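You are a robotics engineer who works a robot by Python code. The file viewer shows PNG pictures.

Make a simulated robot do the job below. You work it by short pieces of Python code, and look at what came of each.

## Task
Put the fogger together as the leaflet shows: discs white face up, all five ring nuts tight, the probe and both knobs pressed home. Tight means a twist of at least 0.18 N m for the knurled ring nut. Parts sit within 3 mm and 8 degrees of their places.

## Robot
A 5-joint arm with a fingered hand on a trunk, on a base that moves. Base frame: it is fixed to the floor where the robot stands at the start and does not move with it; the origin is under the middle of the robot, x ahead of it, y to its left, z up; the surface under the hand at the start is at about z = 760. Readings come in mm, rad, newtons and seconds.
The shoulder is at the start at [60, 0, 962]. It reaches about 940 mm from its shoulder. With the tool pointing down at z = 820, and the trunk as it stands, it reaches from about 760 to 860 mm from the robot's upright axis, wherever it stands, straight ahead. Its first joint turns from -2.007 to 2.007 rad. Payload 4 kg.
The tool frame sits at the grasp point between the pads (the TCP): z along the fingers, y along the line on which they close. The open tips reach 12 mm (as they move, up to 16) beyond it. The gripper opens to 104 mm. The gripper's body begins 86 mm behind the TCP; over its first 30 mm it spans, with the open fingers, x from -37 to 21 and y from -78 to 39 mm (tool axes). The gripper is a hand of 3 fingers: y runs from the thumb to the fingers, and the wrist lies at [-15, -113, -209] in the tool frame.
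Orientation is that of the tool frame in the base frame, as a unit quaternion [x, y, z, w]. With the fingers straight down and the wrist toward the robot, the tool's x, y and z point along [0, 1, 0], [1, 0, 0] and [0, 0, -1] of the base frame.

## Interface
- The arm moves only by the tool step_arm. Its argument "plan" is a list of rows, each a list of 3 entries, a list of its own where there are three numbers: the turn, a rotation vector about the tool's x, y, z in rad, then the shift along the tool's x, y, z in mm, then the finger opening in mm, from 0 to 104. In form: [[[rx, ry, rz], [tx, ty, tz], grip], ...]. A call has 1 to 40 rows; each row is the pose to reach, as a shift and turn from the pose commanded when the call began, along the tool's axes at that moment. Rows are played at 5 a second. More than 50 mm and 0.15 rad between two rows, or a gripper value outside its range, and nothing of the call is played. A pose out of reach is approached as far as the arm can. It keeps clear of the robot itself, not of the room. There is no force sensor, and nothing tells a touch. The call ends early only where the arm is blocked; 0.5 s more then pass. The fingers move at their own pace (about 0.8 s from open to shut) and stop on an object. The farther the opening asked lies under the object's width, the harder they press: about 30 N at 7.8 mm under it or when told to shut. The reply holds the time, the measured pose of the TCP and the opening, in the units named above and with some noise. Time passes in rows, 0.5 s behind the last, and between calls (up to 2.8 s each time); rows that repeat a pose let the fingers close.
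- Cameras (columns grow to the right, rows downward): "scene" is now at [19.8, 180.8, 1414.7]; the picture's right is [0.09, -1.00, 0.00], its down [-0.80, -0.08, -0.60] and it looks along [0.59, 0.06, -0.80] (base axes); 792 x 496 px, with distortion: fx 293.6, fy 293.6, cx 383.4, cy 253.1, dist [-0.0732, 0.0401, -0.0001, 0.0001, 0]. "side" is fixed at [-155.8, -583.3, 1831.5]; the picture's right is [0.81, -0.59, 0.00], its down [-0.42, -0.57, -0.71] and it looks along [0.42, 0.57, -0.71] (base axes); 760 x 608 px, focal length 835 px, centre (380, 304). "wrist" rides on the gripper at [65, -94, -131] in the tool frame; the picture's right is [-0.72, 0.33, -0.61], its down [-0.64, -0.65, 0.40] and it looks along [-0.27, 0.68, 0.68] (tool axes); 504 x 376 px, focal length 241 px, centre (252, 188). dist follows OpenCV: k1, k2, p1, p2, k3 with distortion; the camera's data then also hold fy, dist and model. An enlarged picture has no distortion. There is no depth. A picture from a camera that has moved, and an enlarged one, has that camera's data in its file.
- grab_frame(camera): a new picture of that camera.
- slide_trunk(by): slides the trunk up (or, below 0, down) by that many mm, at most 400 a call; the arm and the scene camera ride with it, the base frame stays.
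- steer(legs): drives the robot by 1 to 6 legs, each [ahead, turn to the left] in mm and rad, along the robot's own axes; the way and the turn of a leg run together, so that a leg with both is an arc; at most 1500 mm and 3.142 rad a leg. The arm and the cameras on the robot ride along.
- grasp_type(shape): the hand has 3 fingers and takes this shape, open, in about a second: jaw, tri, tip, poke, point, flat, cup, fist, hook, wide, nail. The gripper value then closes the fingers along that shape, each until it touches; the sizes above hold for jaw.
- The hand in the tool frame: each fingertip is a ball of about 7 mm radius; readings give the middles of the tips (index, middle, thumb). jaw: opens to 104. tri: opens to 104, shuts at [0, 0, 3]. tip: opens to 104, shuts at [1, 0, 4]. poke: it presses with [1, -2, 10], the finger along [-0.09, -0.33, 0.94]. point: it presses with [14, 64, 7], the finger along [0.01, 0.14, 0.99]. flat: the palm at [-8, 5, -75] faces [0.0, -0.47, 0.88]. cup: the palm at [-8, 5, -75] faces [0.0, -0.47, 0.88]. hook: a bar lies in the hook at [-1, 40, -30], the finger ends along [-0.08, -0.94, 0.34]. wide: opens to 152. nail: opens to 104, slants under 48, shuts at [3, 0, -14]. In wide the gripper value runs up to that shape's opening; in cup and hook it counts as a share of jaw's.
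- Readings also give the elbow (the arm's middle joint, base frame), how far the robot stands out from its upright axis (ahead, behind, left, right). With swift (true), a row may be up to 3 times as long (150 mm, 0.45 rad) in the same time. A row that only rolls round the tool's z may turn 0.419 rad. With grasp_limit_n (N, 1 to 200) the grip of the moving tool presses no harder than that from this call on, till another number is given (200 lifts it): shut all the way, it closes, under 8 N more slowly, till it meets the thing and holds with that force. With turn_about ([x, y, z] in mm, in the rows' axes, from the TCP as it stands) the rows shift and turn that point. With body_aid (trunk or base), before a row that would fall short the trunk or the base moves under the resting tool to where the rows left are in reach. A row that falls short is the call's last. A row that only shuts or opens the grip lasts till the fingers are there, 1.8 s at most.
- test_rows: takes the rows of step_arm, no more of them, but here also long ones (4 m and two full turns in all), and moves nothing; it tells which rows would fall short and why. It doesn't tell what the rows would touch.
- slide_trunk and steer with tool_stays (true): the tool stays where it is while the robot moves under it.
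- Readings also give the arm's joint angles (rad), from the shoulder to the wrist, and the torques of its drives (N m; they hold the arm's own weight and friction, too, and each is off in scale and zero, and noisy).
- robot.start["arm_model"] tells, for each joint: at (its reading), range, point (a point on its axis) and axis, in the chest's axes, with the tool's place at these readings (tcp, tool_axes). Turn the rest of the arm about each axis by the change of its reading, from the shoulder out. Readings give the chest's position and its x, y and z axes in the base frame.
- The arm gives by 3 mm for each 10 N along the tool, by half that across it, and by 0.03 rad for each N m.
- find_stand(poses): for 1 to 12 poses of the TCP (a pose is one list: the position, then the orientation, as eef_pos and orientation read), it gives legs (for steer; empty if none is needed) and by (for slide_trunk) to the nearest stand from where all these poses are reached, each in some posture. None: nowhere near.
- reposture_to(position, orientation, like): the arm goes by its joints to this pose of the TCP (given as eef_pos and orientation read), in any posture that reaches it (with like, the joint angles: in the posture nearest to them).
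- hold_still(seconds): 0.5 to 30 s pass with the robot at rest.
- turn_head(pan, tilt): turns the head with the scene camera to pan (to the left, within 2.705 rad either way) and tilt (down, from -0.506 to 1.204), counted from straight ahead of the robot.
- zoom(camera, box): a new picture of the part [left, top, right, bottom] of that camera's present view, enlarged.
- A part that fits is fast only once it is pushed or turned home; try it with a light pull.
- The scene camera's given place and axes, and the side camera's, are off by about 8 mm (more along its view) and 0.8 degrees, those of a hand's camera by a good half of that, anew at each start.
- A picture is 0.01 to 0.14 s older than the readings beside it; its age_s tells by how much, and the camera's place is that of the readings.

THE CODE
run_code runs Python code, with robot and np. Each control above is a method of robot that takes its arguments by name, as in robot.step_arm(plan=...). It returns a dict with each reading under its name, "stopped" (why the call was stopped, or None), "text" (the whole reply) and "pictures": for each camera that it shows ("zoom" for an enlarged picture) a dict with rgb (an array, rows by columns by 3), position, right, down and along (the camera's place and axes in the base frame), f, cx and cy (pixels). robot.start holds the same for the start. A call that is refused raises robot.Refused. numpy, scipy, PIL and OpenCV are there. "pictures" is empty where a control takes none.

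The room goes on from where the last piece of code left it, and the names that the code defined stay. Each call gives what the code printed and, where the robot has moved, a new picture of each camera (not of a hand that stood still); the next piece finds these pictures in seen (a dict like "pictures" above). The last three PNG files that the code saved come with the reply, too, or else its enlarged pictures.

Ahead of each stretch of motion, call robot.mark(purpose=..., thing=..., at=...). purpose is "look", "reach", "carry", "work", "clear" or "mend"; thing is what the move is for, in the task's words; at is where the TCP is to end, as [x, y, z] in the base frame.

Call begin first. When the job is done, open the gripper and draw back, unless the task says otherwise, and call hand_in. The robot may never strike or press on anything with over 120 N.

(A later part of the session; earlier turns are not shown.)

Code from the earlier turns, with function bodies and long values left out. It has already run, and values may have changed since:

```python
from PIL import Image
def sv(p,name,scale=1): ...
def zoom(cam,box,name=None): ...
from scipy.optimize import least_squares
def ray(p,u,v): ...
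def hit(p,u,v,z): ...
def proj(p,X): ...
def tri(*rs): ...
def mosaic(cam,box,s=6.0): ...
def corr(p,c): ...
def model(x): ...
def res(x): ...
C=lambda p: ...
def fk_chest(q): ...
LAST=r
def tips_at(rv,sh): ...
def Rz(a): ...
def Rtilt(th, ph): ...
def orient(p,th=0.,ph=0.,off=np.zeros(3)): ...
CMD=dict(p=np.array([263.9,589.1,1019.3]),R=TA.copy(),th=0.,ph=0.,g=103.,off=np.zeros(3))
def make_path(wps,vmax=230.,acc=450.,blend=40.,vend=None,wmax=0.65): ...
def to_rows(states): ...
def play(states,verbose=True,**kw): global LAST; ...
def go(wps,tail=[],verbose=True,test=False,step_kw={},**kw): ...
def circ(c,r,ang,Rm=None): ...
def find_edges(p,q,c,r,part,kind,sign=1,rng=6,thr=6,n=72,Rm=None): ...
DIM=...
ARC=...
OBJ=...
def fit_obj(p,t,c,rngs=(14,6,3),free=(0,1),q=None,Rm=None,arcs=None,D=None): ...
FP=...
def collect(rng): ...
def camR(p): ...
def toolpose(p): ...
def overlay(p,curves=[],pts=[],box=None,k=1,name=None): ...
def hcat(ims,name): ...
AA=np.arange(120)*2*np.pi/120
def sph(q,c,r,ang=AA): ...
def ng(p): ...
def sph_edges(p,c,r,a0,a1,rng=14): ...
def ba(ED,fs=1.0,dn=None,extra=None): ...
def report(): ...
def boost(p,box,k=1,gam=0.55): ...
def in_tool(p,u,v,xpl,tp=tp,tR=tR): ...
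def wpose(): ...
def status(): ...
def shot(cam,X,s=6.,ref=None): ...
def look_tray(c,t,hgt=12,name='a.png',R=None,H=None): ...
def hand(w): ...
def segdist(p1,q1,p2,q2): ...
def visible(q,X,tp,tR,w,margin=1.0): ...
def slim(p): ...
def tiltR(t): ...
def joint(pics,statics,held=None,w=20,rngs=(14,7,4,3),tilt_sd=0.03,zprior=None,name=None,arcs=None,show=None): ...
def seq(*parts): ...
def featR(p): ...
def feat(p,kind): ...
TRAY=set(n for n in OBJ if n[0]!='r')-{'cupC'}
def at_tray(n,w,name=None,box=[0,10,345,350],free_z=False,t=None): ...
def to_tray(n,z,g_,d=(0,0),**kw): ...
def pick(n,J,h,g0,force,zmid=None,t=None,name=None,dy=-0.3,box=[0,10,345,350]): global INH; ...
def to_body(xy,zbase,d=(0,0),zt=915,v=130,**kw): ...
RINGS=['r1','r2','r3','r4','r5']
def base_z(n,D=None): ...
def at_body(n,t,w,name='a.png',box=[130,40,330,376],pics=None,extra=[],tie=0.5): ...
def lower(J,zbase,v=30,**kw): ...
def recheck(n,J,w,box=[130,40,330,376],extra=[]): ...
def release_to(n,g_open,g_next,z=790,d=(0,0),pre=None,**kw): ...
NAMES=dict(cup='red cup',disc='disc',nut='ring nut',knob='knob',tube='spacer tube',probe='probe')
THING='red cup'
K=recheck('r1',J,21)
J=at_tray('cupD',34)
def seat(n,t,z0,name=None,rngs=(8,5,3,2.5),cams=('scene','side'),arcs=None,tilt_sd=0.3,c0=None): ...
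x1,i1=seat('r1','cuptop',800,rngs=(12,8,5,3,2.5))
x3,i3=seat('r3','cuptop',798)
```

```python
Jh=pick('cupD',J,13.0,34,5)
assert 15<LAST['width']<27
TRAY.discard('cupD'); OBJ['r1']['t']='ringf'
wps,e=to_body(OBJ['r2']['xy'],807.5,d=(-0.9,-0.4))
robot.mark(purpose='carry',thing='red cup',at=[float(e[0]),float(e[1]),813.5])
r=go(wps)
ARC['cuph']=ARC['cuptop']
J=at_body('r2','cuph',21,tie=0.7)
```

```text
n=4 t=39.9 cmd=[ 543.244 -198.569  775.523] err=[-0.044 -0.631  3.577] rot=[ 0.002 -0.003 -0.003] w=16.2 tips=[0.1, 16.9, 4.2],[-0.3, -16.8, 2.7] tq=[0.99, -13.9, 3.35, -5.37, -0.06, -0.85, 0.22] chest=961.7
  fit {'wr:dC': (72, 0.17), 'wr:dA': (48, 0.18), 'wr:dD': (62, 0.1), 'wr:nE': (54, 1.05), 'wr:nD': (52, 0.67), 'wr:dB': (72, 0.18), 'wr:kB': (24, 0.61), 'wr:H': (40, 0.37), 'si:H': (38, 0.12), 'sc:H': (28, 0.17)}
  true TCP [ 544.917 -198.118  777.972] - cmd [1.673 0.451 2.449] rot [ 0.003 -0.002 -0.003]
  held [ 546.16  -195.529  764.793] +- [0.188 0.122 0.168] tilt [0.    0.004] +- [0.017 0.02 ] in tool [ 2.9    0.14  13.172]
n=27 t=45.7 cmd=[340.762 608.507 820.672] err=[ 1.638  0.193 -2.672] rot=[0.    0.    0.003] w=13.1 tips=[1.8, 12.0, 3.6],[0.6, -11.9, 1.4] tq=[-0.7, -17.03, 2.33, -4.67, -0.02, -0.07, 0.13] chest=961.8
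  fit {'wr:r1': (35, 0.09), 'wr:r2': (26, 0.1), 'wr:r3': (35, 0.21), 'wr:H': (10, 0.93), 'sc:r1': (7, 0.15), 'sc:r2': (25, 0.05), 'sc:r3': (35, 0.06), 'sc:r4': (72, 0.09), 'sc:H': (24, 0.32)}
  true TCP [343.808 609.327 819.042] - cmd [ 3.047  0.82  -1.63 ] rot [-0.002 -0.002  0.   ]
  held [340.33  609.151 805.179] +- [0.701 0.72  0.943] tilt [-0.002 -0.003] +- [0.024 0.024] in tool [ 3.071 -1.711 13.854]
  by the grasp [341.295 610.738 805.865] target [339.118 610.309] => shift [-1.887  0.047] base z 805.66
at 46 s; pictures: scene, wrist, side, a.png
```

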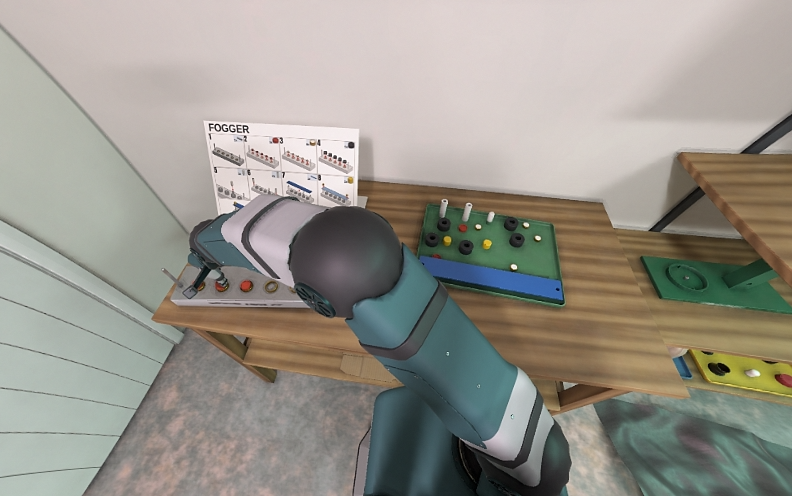

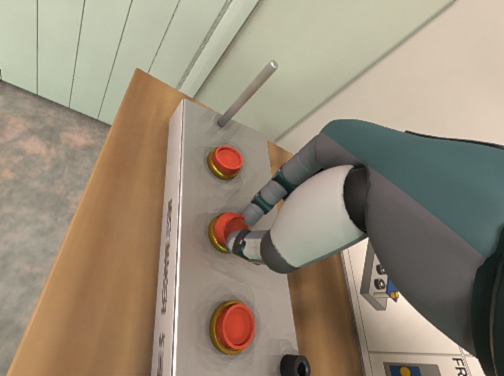

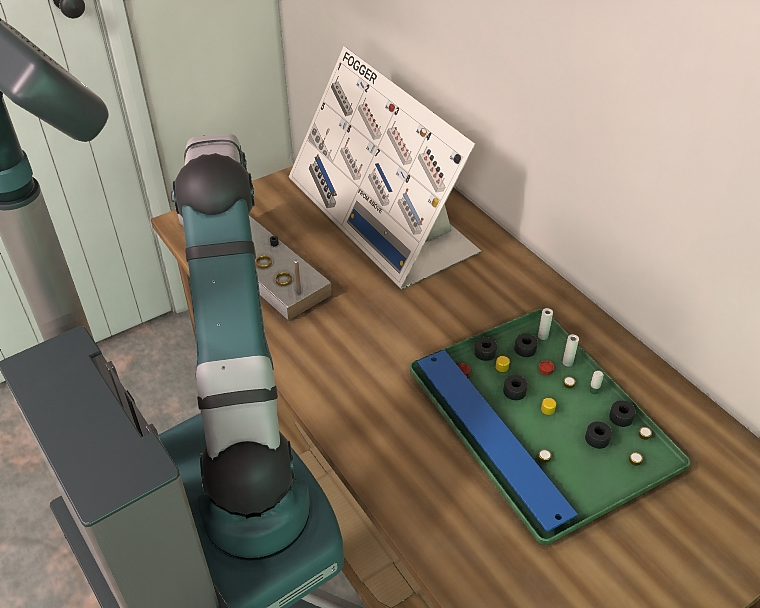

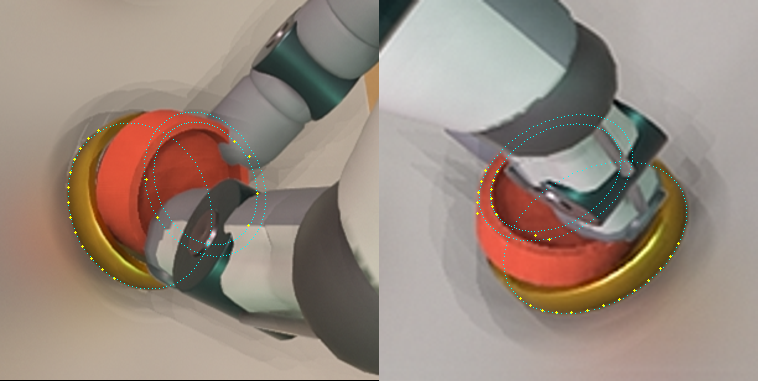

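```python
tp,tR,pw=wpose(); X=np.r_[OBJ['r2']['xy'],808]
pw6=shot('wrist',X,6,pw); ps6=shot('scene',X)
hcat([overlay(pw6,box=(70,20,430,376),k=2),overlay(ps6,box=(320,160,480,320),k=4.4)],'a.png')
OBJ['r2']['t']='ringf'
K=joint([J['pics'][0],pw6,ps6],dict(wrist=RINGS,scene=RINGS),w=13,rngs=(8,4,3))
print(pw6['f'],pw6['cx'],pw6['cy'])
```

```text
fit {'wr:r1': (35, 0.16), 'wr:r2': (58, 0.27), 'wr:r3': (35, 0.28), 'sc:r1': (7, 0.07), 'sc:r2': (32, 0.06), 'sc:r3': (35, 0.1), 'sc:r4': (72, 0.1)}
  true TCP [343.832 609.339 819.044] - cmd [ 3.07   0.832 -1.628] rot [-0.002 -0.002  0.001]
1446.0 361.7 -67.2
at 46 s; pictures: a.png
```

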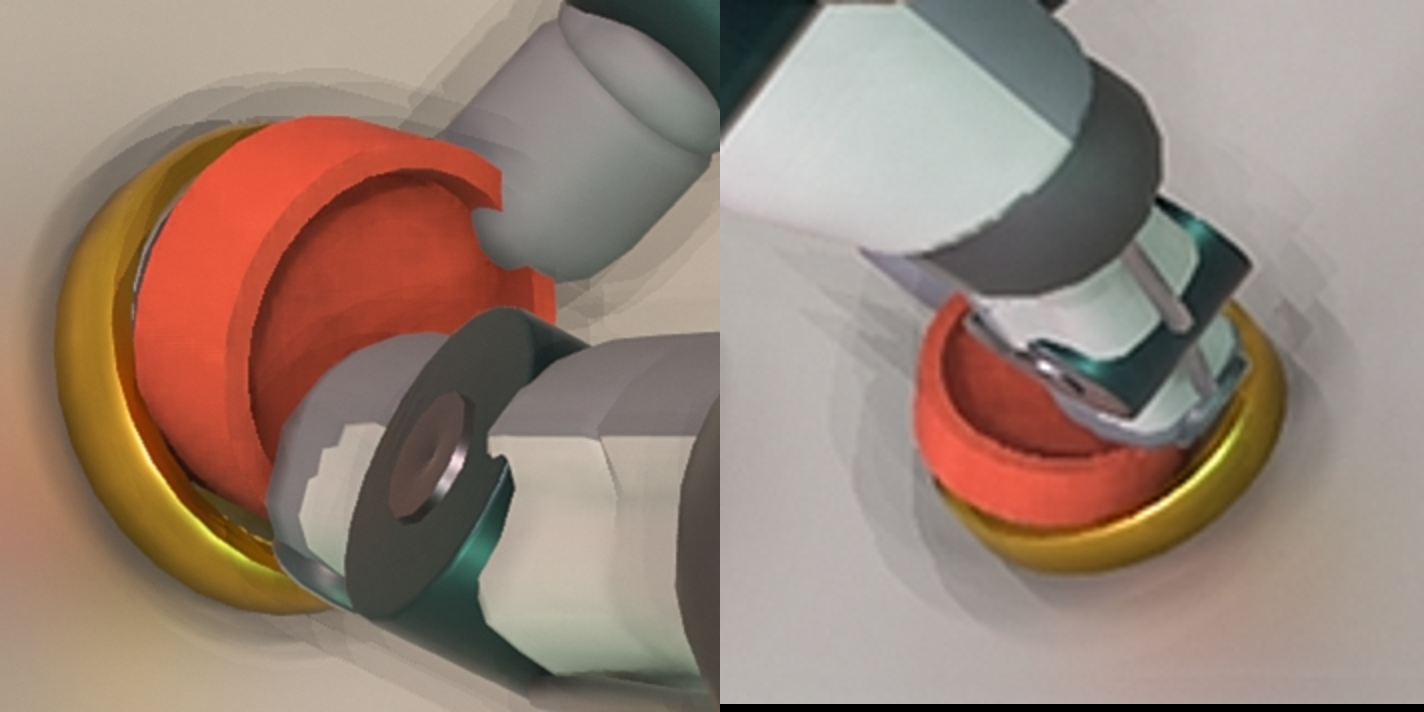

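```python
def fit_pts(obs,x0,R_,H_):
    """obs: (camera, which circle (r,h), pixel list)"""
    A=np.arange(720)*np.pi/360
    def rs(x):
        Rm=tiltR(x[3:]); r=[]
        for q,(rr,hh),pix in obs:
            P=proj(q,circ(x[:3]+Rm[:,2]*hh,rr,A,Rm)); T=np.roll(P,-1,0)-np.roll(P,1,0); T/=np.linalg.norm(T,axis=1)[:,None]
            for uv in pix:
                k=np.argmin(np.linalg.norm(P-uv,axis=1)); d=uv-P[k]; r.append(d[0]*T[k,1]-d[1]*T[k,0])
        return np.array(r)
    s=least_squares(rs,x0,diff_step=1e-5); return s.x,np.std(s.fun)
qw,qs=K['Q'][1],K['Q'][2]
fw=lambda L: np.array(L)/2+[70,20]; fs_=lambda L: (np.array(L)-[720,0])/4.4+[320,160]
obs=[(qw,(12.25,0),fw([(135,330),(150,260),(200,180),(270,125),(160,440),(210,495)])),(qw,(12.25,10),fw([(228,340),(245,270),(300,185),(380,148),(450,150),(555,300)])),(qw,(10.4,10),fw([(250,350),(290,240),(390,178)])),
(qs,(12.25,0),fs_([(970,512),(1050,526),(1130,505),(1180,468)])),(qs,(12.25,10),fs_([(935,320),(940,420),(1000,460),(1080,466)]))]
x,sd=fit_pts(obs,np.r_[339,610,804,0.1,0.1],12.25,10); print(x,sd)
Jc=joint([J['pics'][0],pw6,ps6],dict(wrist=RINGS,scene=RINGS),w=13,rngs=(8,4,3))
Rm=tiltR(x[3:]); B=circ(x[:3],12.25,AA,Rm); k=B[:,2].argmin(); print('tilt',np.degrees(np.linalg.norm(x[3:])),'low',B[k],'rel',B[k][:2]-OBJ['r2']['xy'],'high',B[(k+60)%120],'max radial',np.linalg.norm(B[:,:2]-OBJ['r2']['xy'],axis=1)[::10],B[::10,2])
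print('in tool',K['tR'].T@(x[:3]-K['tp']),K['tR'].T@Rm[:,2])
hcat([overlay(pw6,[(proj(qw,circ(x[:3]+Rm[:,2]*h,12.25,AA,Rm)),'cyan') for h in(0,10)],box=(70,20,430,376),k=1.2),overlay(ps6,[(proj(qs,circ(x[:3]+Rm[:,2]*h,12.25,AA,Rm)),'cyan') for h in(0,10)],box=(320,160,480,320),k=2.6)],'a.png')
```

```text
[338.108 612.243 803.666   0.457   0.092] 1.369573613707805
  fit {'wr:r1': (35, 0.16), 'wr:r2': (58, 0.27), 'wr:r3': (35, 0.28), 'sc:r1': (7, 0.07), 'sc:r2': (32, 0.06), 'sc:r3': (35, 0.1), 'sc:r4': (72, 0.1)}
  true TCP [343.832 609.339 819.044] - cmd [ 3.07   0.832 -1.628] rot [-0.002 -0.002  0.001]
tilt 26.694660098419007 low [340.396 601.54  798.163] rel [ 1.277 -8.769] high [335.82  622.945 809.169] max radial [11.4   12.339 12.742 12.952 13.26  13.53  13.316 12.298 10.642  9.15   8.91  10.002] [802.575 805.418 807.792 809.06  808.883 807.308 804.757 801.914 799.54  798.272 798.449 800.024]
in tool [ 6.448  0.064 15.366] [-0.275 -0.355 -0.894]
at 46 s; pictures: a.png
```

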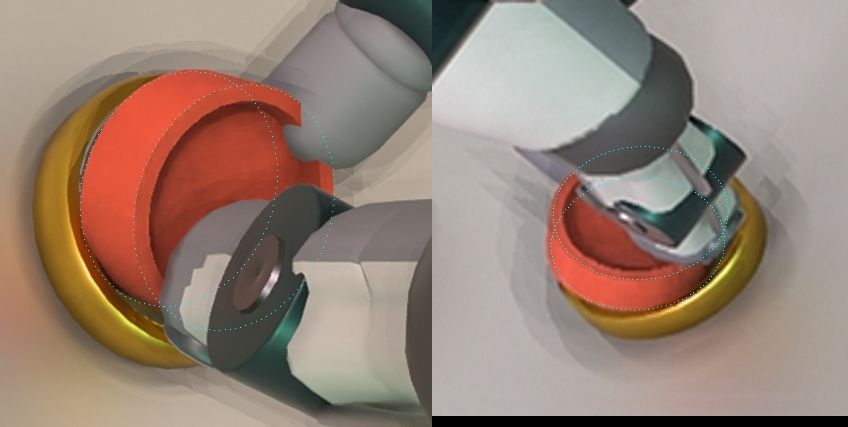

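```python
robot.mark(purpose='mend',thing='red cup',at=[340,610,818])
r=play(seq([22,36]))
tp,tR,pw=wpose()
def body_pics(X,box=[130,40,330,376]): return [mosaic('wrist',box,s=3.5),shot('scene',X)]
pics=body_pics(X)
K=joint(pics,dict(wrist=RINGS,scene=RINGS),w=36,rngs=(12,6,3))
pw6=shot('wrist',X,6,pw); ps6=pics[1]
hcat([overlay(pw6,box=(40,20,430,376),k=1.3),overlay(ps6,box=(320,160,480,320),k=2.9)],'a.png')
```

```text
n=2 t=47.3 cmd=[340.762 608.507 820.672] err=[ 0.138 -0.107 -3.172] rot=[ 0.002 -0.     0.003] w=35.8 tips=[0.7, 25.1, 4.4],[-0.6, -24.8, 3.3] tq=[0.53, -19.4, 2.35, -7.05, -0.01, -0.89, 0.19] chest=961.7
  fit {'wr:r1': (35, 0.12), 'wr:r2': (24, 0.12), 'wr:r3': (35, 0.26), 'sc:r1': (8, 0.13), 'sc:r2': (17, 0.04), 'sc:r3': (35, 0.08), 'sc:r4': (72, 0.09)}
  true TCP [342.635 609.2   818.138] - cmd [ 1.873  0.693 -2.534] rot [ 0.002 -0.    -0.   ]
at 47 s; pictures: scene, wrist, side, a.png
```

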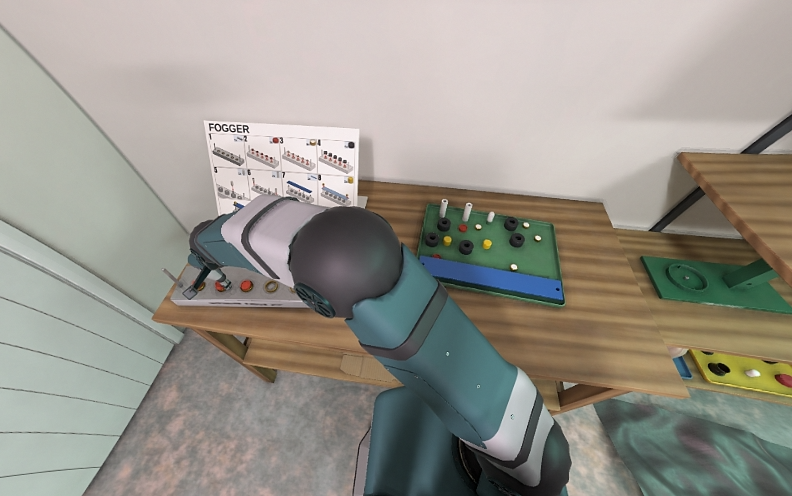

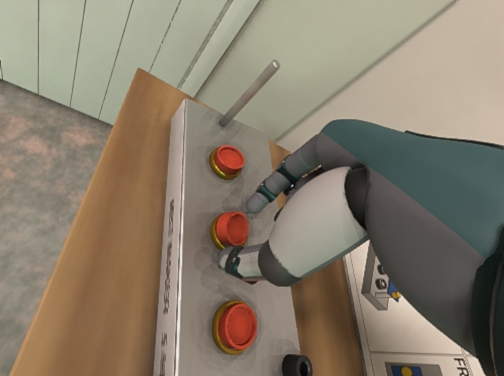

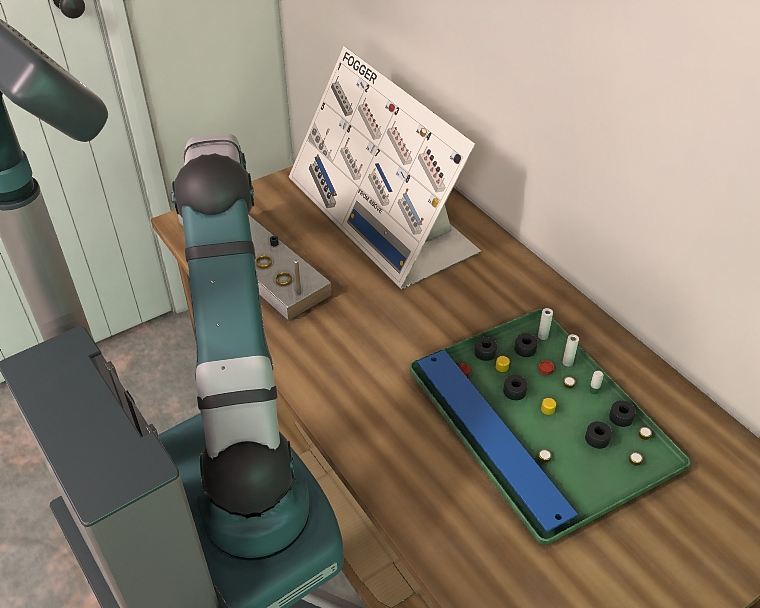

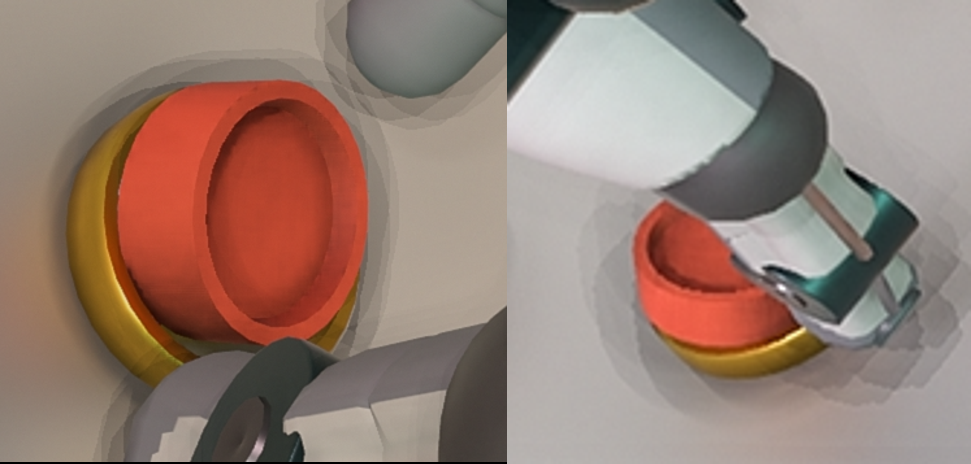

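```python
qw=corr(C(slim(pw6)),np.zeros(6)); qw.update({k:K['Q'][0][k] for k in('position','right','down','along')}); qs=K['Q'][1]
fw=lambda L: np.array(L)/1.3+[40,20]; fs_=lambda L: (np.array(L)-[507,0])/2.9+[320,160]
obs=[(qw,(12.25,0),fw([(118,200),(130,140),(165,97),(130,275),(165,325)])),(qw,(12.25,10),fw([(193,215),(215,130),(278,81),(345,120),(367,210),(345,300),(215,305)])),
(qs,(12.25,0),fs_([(650,318),(700,345),(750,345),(790,332)])),(qs,(12.25,10),fs_([(634,245),(655,205),(660,290),(720,305)]))]
x,sd=fit_pts(obs,np.r_[339,612,801,0.2,0.1],12.25,10); print(x,sd)
def cupstate(x,n):
    Rm=tiltR(x[3:]); B=circ(x[:3],12.25,AA,Rm); k=B[:,2].argmin(); h=B[(k+60)%120]
    print(n,'tilt',np.degrees(np.linalg.norm(x[3:])),'low',B[k]-np.r_[OBJ[n]['xy'],0],'high',h-np.r_[OBJ[n]['xy'],0],'centre',x[:2]-OBJ[n]['xy'])
cupstate(x,'r2'); cupstate(x1,'r1'); x2=x
```

```text
[337.728 613.477 800.679   0.258   0.263] 0.9786485007941989
r2 tilt 21.10454687000836 low [  6.686  -4.918 796.268] high [ -9.466  11.254 805.09 ] centre [-1.39   3.168]
r1 tilt 13.07740480990136 low [ -9.977   4.013 797.568] high [ 12.301  -4.543 803.111] centre [ 1.162 -0.265]
at 47 s; pictures: none, as the robot has not moved
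```

```python
def tipoff(i,w): return np.array([0.4,w/2+7.2,4.1]) if i==0 else np.array([0,-w/2-8,3.1])
def tcp_for(P,off):
    return np.asarray(P)-orient(P,CMD['th'],CMD['ph'],off)@off
def loc(w,X=None,box=[130,40,330,376],extra=[]):
    return joint([mosaic('wrist',box,s=3.5)],dict(wrist=RINGS+extra),w=w,rngs=(12,6,3))
u2=np.array([-0.48,0.877]); u1=np.array([0.94,-0.34])
err=K['tp']-CMD['p']
A=tcp_for(np.r_[OBJ['r2']['xy']+u2*22,816.7],tipoff(0,36)); mid=tcp_for(np.r_[OBJ['r2']['xy']+[3,24],816.7],tipoff(0,36))
go([dict(p=mid-err*0.6),dict(p=A-err*0.5)],vmax=80,blend=10)
K=loc(36); err=K['tp']-CMD['p']
B=tcp_for(np.r_[OBJ['r2']['xy']+u2*13.5,816.5],tipoff(0,36))
go([dict(p=A-err+(B-A)*0.2),dict(p=B-err)],vmax=15,blend=1)
K=loc(36); print('wanted',B)
tp,tR,pw=wpose()
hcat([overlay(shot('wrist',X,4,pw),k=1.2),overlay(shot('scene',X),box=(320,160,480,320),k=2.8)],'a.png')
```

```text
n=3 t=48.3 cmd=[317.579 606.14  822.067] err=[ 0.221  1.46  -2.467] rot=[ 0.002 -0.     0.003] w=35.7 tips=[0.7, 25.1, 4.4],[-0.6, -24.8, 3.3] tq=[0.79, -18.8, 3.04, -7.17, 0.0, -0.77, 0.21] chest=961.7
  fit {'wr:r1': (35, 0.09), 'wr:r2': (19, 0.08), 'wr:r3': (35, 0.24)}
  true TCP [320.071 607.293 820.618] - cmd [ 2.492  1.153 -1.449] rot [ 0.    -0.001 -0.001]
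n=4 t=49.6 cmd=[319.874 597.981 822.049] err=[ 0.226  1.319 -0.949] rot=[0.002 0.002 0.   ] w=36.1 tips=[0.7, 25.1, 4.4],[-0.6, -24.8, 3.3] tq=[0.75, -17.94, 2.18, -6.71, 0.05, -0.7, 0.14] chest=961.7
  fit {'wr:r1': (35, 0.08), 'wr:r2': (34, 0.16), 'wr:r3': (32, 0.19)}
  true TCP [321.04  598.794 822.491] - cmd [1.166 0.813 0.442] rot [0.001 0.    0.   ]
wanted [322.365 599.134 820.6  ]
at 50 s; pictures: scene, wrist, side, a.png
```

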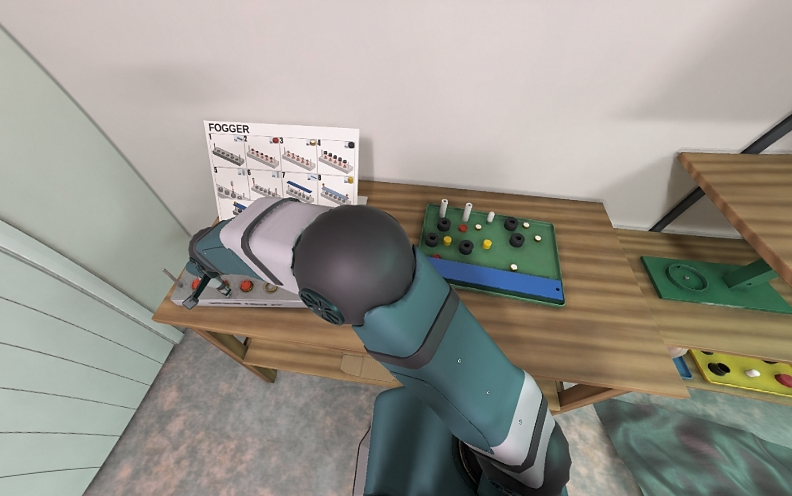

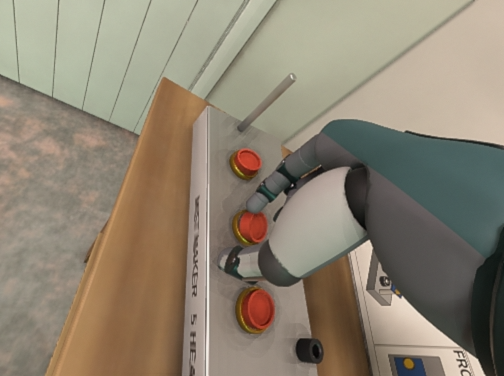

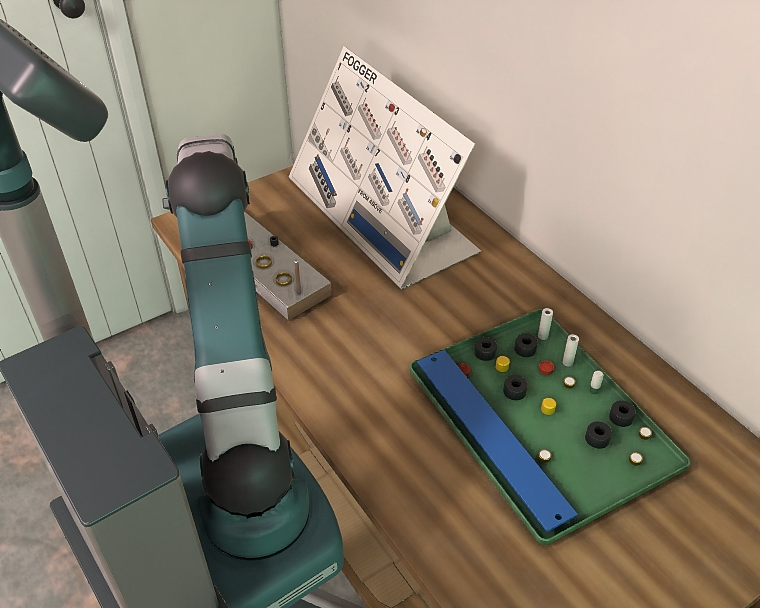

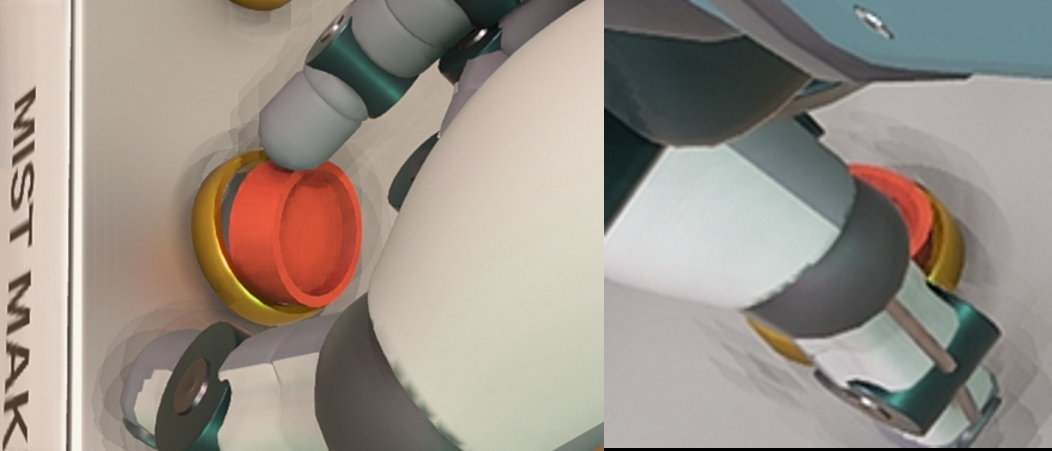

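```python
def cam_of(p,K,i=0):
    q=C(slim(p)); q.update({k:K['Q'][i][k] for k in('position','right','down','along')}); return q
pw4=shot('wrist',X,4,pw); qw=cam_of(pw4,K); ps6=shot('scene',X); qs=C(slim(ps6))
fw=lambda L: np.array(L)/1.2; fs_=lambda L: (np.array(L)-[604,0])/2.8+[320,160]
obs=[(qw,(12.25,0),fw([(230,230),(236,195),(252,170),(240,265),(258,286)])),(qw,(12.25,10),fw([(273,240),(285,190),(352,180),(362,225),(348,280),(314,307),(282,283)])),
(qs,(12.25,10),fs_([(860,167),(900,178),(925,205),(930,235)]))]
x,sd=fit_pts(obs,np.r_[340,612,801,0.1,0.2],12.25,10); print(x,sd); cupstate(x,'r2')
ARC['cupall']=ARC['cuptop']+[('cupR','zero','near','red',1,25)]
_joint=joint
import inspect
def fit_free(pics,Q,t,x,w,tp,tR,rngs=(4,3,2.5),tilt_sd=0.5,arcs=None):
    x=np.array(x,float)
    for rng in rngs:
        Rm=tiltR(x[3:]); ED=[]
        for i,p in enumerate(pics):
            for r_,h,part,kind,sg,thr in arcs or ARC[t]:
                e=dict(find_edges(p,Q[i],x[:3]+Rm[:,2]*DIM[h],DIM[r_],part,kind,sg,rng,thr,Rm=Rm),r=r_,h=h)
                if len(e['ang'])<3: continue
                ok=visible(Q[i],circ(x[:3]+Rm[:,2]*DIM[h],DIM[r_],e['ang'],Rm),tp,tR,w)
                for k in('ang','E','N'): e[k]=e[k][ok]
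                ED.append((i,e))
        def rs(x):
            Rm=tiltR(x[3:]); return np.r_[np.concatenate([np.sum((proj(Q[i],circ(x[:3]+Rm[:,2]*DIM[e['h']],DIM[e['r']],e['ang'],Rm))-e['E'])*e['N'],1) for i,e in ED]),x[3:]/tilt_sd]
        s=least_squares(rs,x,loss='cauchy',f_scale=max(rng/5,0.5)); x=s.x
    return x,len(s.fun),np.median(np.abs(s.fun))
x,n_,rm=fit_free([pw4,ps6],[qw,qs],'cupall',x,36,K['tp'],K['tR']); print(x,n_,rm); cupstate(x,'r2'); x2=x
Rm=tiltR(x[3:]); T=circ(x[:3]+Rm[:,2]*10,12.25,AA,Rm); it=K['tp']+K['tR']@tipoff(0,36); print('index',it-np.r_[OBJ['r2']['xy'],0],'gap',np.linalg.norm(T-it,axis=1).min()-6.8)
```

```text
[338.844 612.329 801.727   0.373   0.294] 2.1049936106687386
r2 tilt 27.204950300531962 low [  6.596  -6.435 796.127] high [ -7.145  10.477 807.327] centre [-0.275  2.021]
[338.472 610.598 801.875   0.284   0.268] 116 0.18662845995734592
r2 tilt 22.370572786705903 low [  6.917  -8.145 797.214] high [ -8.209   8.724 806.536] centre [-0.646  0.289]
index [ -7.866  11.523 818.372] gap -0.4651546951254195
at 50 s; pictures: 294_zoom.png, 296_zoom.png
```

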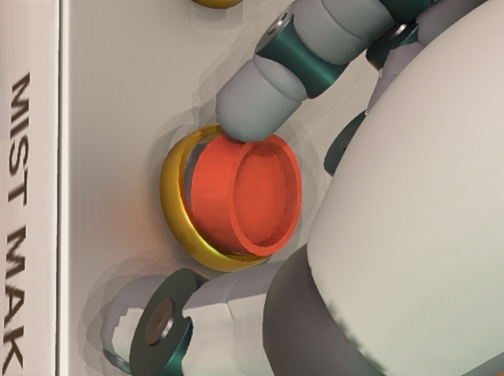

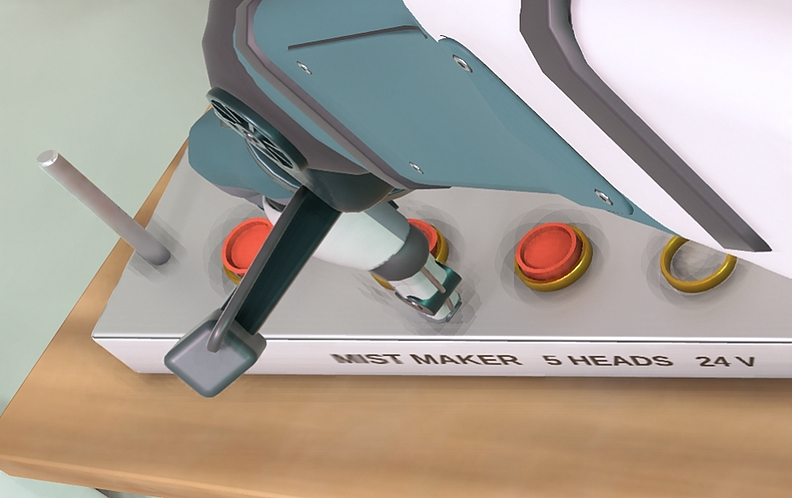

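```python
p0=CMD['p'].copy()
go([dict(p=p0+[-1.6,1.4,-5.8])],vmax=12)
K=loc(36); tp,tR,pw=wpose()
pw4=shot('wrist',X,4,pw); qw=cam_of(pw4,K); ps6=shot('scene',X); qs=C(slim(ps6))
it=K['tp']+K['tR']@tipoff(0,36); print('index',it-np.r_[OBJ['r2']['xy'],0])
hcat([overlay(pw4,box=(130,80,380,300),k=1.6),overlay(ps6,box=(320,160,480,320),k=2.2)],'a.png')
```

```text
n=4 t=51.0 cmd=[318.274 599.381 816.249] err=[-0.374  0.919 -0.349] rot=[0.002 0.002 0.001] w=36.1 tips=[0.4, 25.3, 4.1],[-0.6, -24.8, 3.3] tq=[1.49, -18.2, 3.15, -6.4, 0.03, -0.8, 0.1] chest=961.7
  fit {'wr:r1': (35, 0.09), 'wr:r2': (28, 0.12), 'wr:r3': (35, 0.22)}
  true TCP [318.986 600.849 816.406] - cmd [0.712 1.469 0.156] rot [ 0.    -0.001  0.002]
index [ -9.957  13.596 812.294]
at 51 s; pictures: scene, wrist, side, a.png
```

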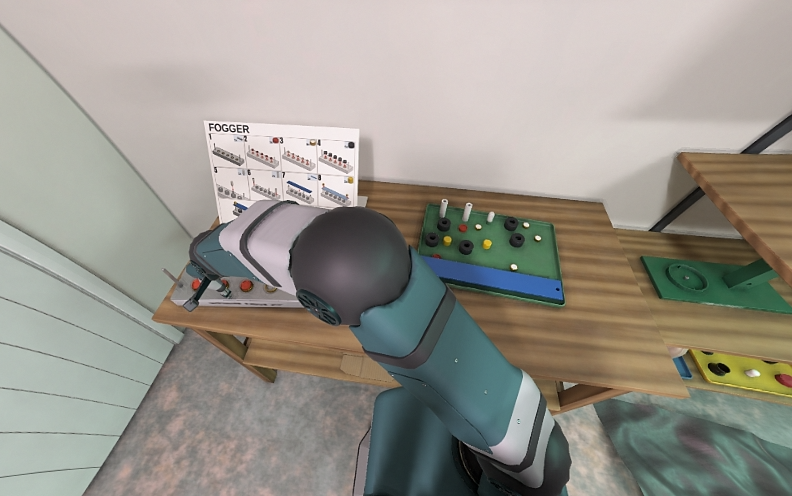

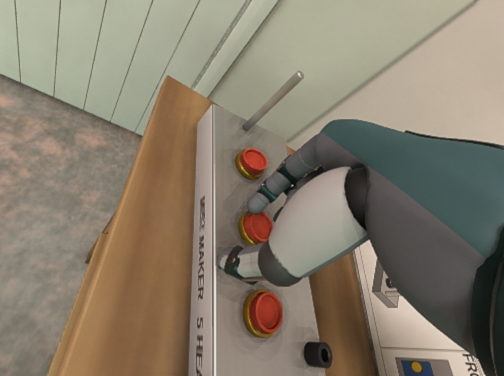

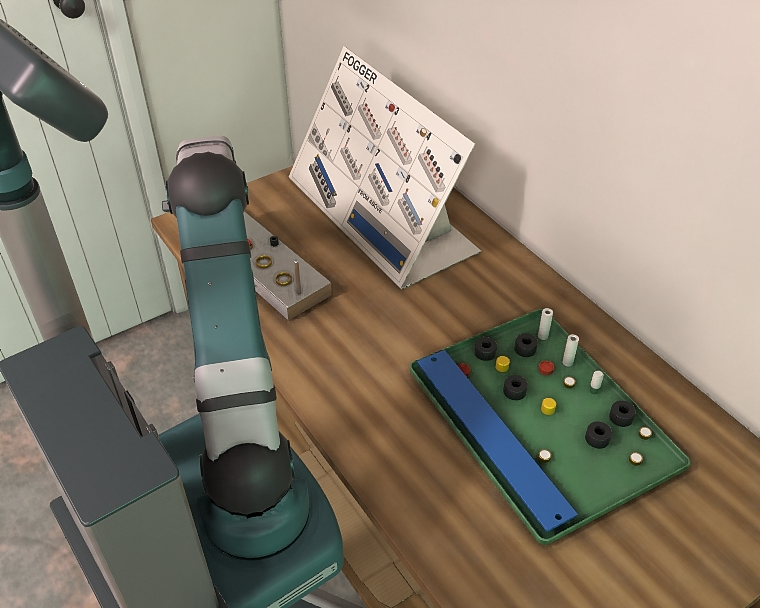

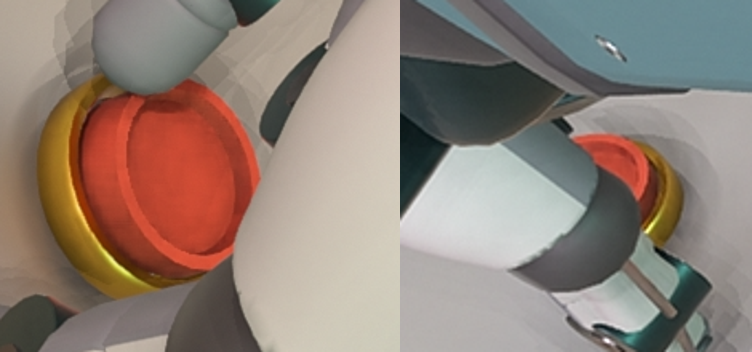

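```python
x,n_,rm=fit_free([pw4,ps6],[qw,qs],'cuptop',np.r_[OBJ['r2']['xy'],798.2,0,0],36,K['tp'],K['tR'],rngs=(6,4,3,2.5)); print(x,n_,rm); cupstate(x,'r2')
assert np.linalg.norm(x[3:])<0.08
P1=lambda rad,z: tcp_for(np.r_[OBJ['r1']['xy']+u1*rad,z],tipoff(2,36))
robot.mark(purpose='mend',thing='red cup',at=P1(18,813.5).tolist())
p0=CMD['p'].copy(); m=np.array([1.1,0.8,0.3])
go([dict(p=p0+[-1,1,18]),dict(p=P1(24,831)-m),dict(p=P1(22,816.8)-m)],vmax=150,blend=12)
K=loc(36,box=[100,120,300,376]); err=0.7*(K['tp']-CMD['p'])+0.3*m
go([dict(p=P1(15.8,816.0)-err),dict(p=P1(17.6,812.8)-err)],vmax=15,blend=1)
K=loc(36,box=[100,120,300,376]); tp,tR,pw=wpose(); X=np.r_[OBJ['r1']['xy'],806]
pw4=shot('wrist',X,4,pw); qw=cam_of(pw4,K); ps6=shot('scene',X); qs=C(slim(ps6))
it=K['tp']+K['tR']@tipoff(2,36); print('thumb',it-np.r_[OBJ['r1']['xy'],0])
x,n_,rm=fit_free([pw4,ps6],[qw,qs],'cuptop',np.r_[OBJ['r1']['xy'],798.2,0,0],36,K['tp'],K['tR'],rngs=(6,4,3,2.5)); print(x,n_,rm); cupstate(x,'r1')
hcat([overlay(pw4,box=(130,80,380,300),k=1.6),overlay(ps6,box=(320,160,480,320),k=2.2)],'a.png')
```

```text
[338.076 609.304 800.12    0.04    0.041] 56 0.11079978221556411
r2 tilt 3.2889965916107684 low [  7.605  -9.653 799.417] high [ -9.69    7.644 800.822] centre [-1.042 -1.005]
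n=6 t=52.7 cmd=[364.211 687.39  819.6  ] err=[ 0.989  0.21  -0.1  ] rot=[ 0.003 -0.003 -0.001] w=35.9 tips=[0.4, 25.3, 4.1],[-0.6, -24.8, 3.3] tq=[0.72, -23.13, 2.68, -7.69, 0.07, -0.95, 0.17] chest=961.7
  fit {'wr:r1': (35, 0.32), 'wr:r2': (24, 0.21)}
  true TCP [365.595 687.644 820.845] - cmd [1.383 0.255 1.245] rot [ 0.001 -0.005 -0.002]
n=5 t=54.1 cmd=[359.734 689.334 814.938] err=[-0.834  0.566  0.362] rot=[ 0.002 -0.     0.001] w=36.5 tips=[0.4, 25.3, 4.1],[-0.7, -26.9, 2.5] tq=[-0.08, -21.14, 2.87, -7.04, 0.09, -0.57, 0.29] chest=961.8
  fit {'wr:r1': (35, 0.33), 'wr:r2': (23, 0.21)}
  true TCP [360.33  689.915 816.86 ] - cmd [0.596 0.581 1.922] rot [0.    0.003 0.003]
thumb [ 15.805  -5.806 813.773]
[334.37  672.79  799.517  -0.043  -0.183] 178 0.46522423627706877
r1 tilt 10.782926396716 low [-11.017   3.169 797.226] high [ 12.526  -1.825 801.808] centre [0.755 0.672]
at 54 s; pictures: scene, wrist, side, a.png
```

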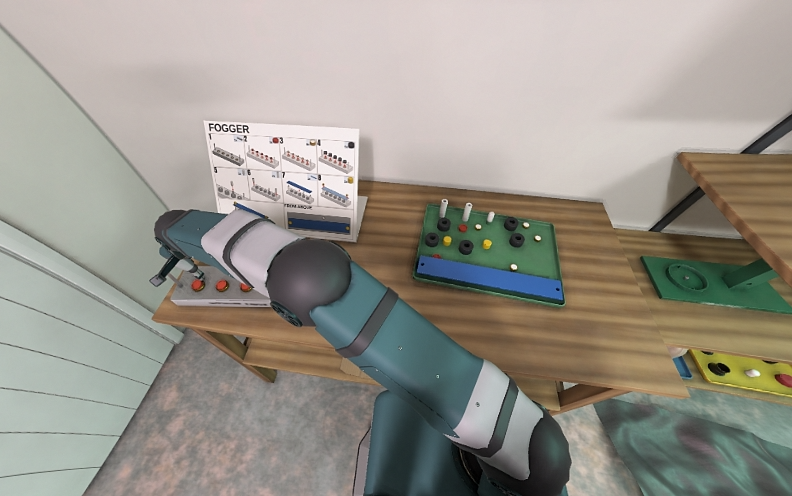

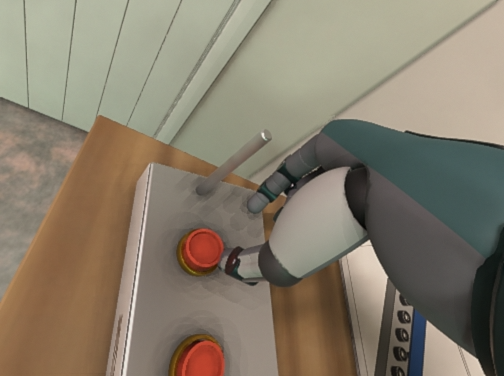

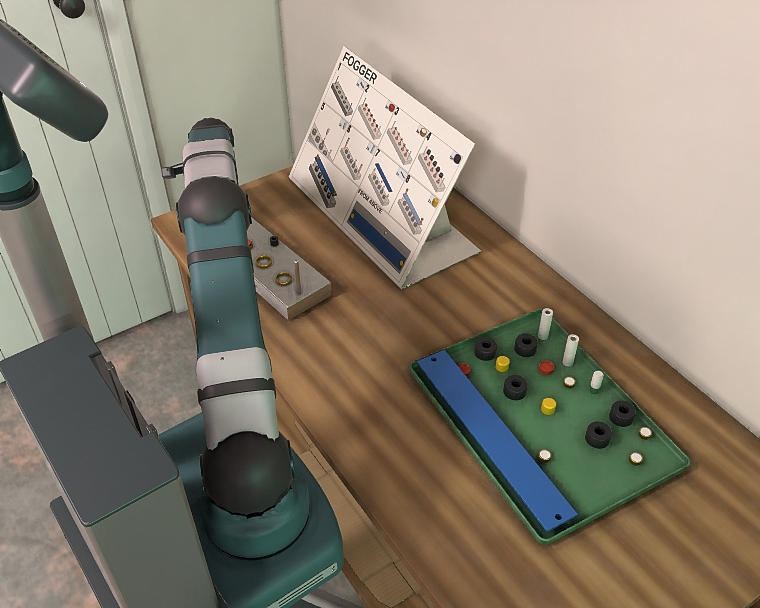

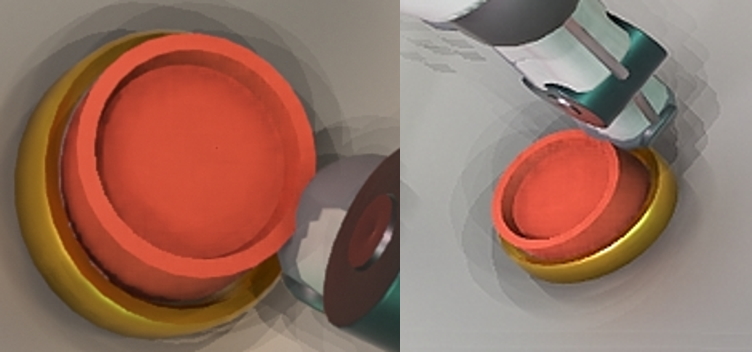

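```python
p0=CMD['p'].copy()
go([dict(p=p0+np.r_[u1*3.5,-1.5])],vmax=12)
K=loc(36,box=[100,120,300,376]); tp,tR,pw=wpose()
pw4=shot('wrist',X,4,pw); qw=cam_of(pw4,K); ps6=shot('scene',X); qs=C(slim(ps6))
it=K['tp']+K['tR']@tipoff(2,36); print('thumb',it-np.r_[OBJ['r1']['xy'],0])
x,n_,rm=fit_free([pw4,ps6],[qw,qs],'cuptop',np.r_[OBJ['r1']['xy'],798.2,0,0],36,K['tp'],K['tR'],rngs=(6,4,3,2.5)); print(x,n_,rm); cupstate(x,'r1')
hcat([overlay(pw4,box=(130,80,380,300),k=1.2),overlay(ps6,box=(320,170,600,320),k=1.8)],'a.png')
```

```text
n=3 t=55.0 cmd=[363.024 688.144 813.438] err=[-0.424  0.356 -2.938] rot=[ 0.004 -0.001  0.001] w=37.1 tips=[0.4, 25.3, 4.1],[-0.7, -26.9, 2.5] tq=[0.89, -22.36, 3.24, -7.6, 0.07, -0.99, 0.16] chest=961.7
  fit {'wr:r1': (35, 0.32), 'wr:r2': (22, 0.17)}
  true TCP [363.451 688.708 812.99 ] - cmd [ 0.427  0.564 -0.449] rot [-0.    -0.001 -0.001]
thumb [ 18.918  -7.006 809.877]
[333.661 672.662 797.707   0.024  -0.015] 179 0.4861383617583764
r1 tilt 1.615516659085247 low [ -6.624  -9.726 797.361] high [  6.714  10.813 798.052] centre [0.045 0.543]
at 55 s; pictures: scene, wrist, side, a.png
```

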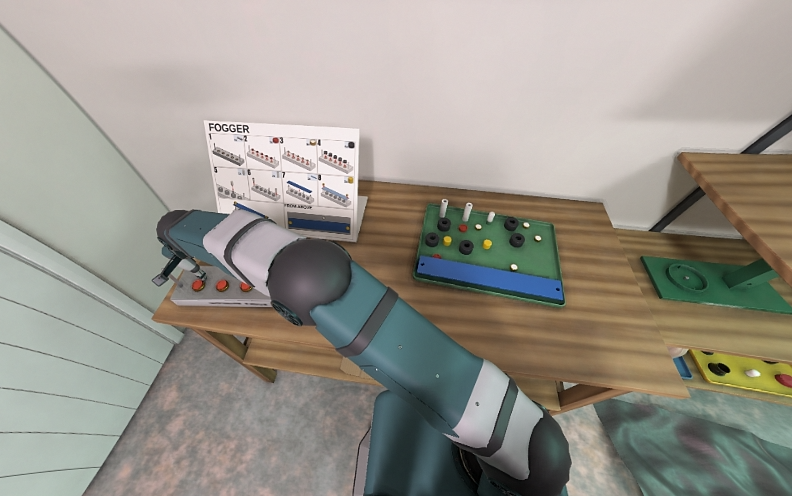

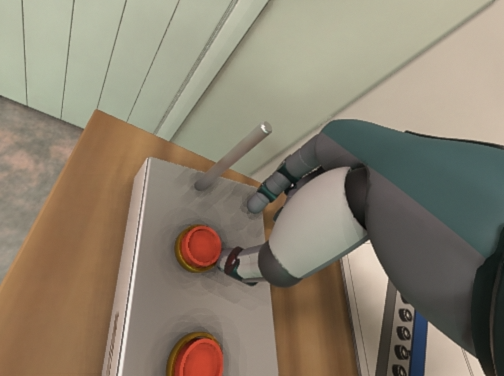

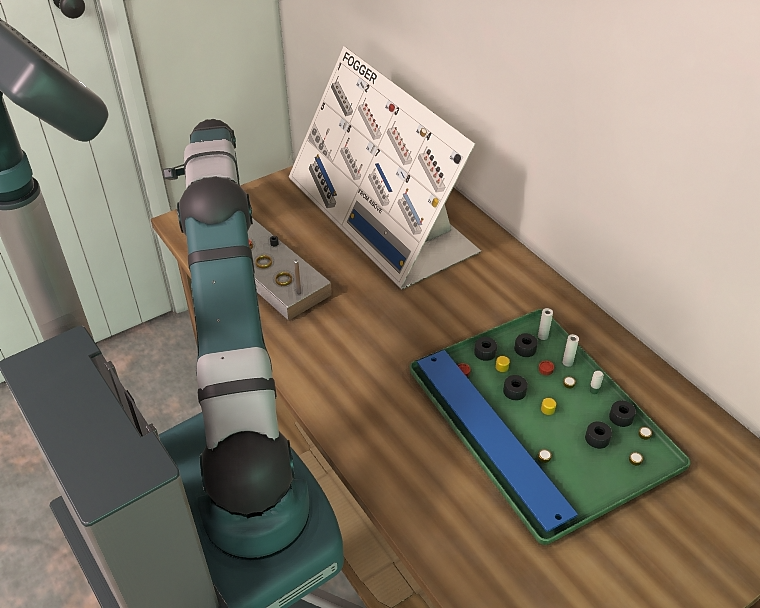

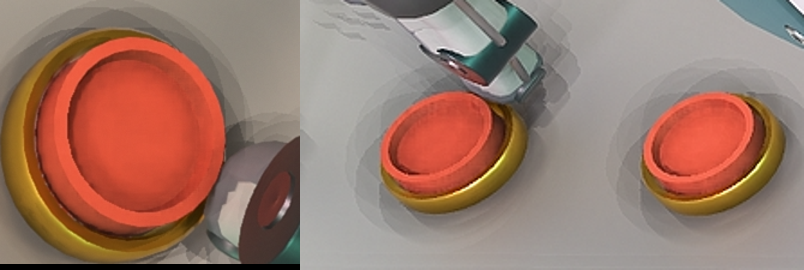

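```python
ST2=mosaic('side',[405,300,695,550],s=3)
a=overlay(ST2); 
pts=[(proj(C(ST2),FP[k]),'yellow') for k in('hL','hR','b1','b2','b3','b4')]
overlay(ST2,pts=pts).save('a.png')
SC2=mosaic('scene',[405,235,575,310]); 
Image.fromarray((255*(np.asarray(overlay(SC2,pts=[(proj(C(SC2),FP[k]),'yellow') for k in('hL','hR','b1','b2','b3','b4')]))/255.)**0.7).astype(np.uint8)).save('b.png')
```

```text
at 55 s; pictures: a.png, b.png
```

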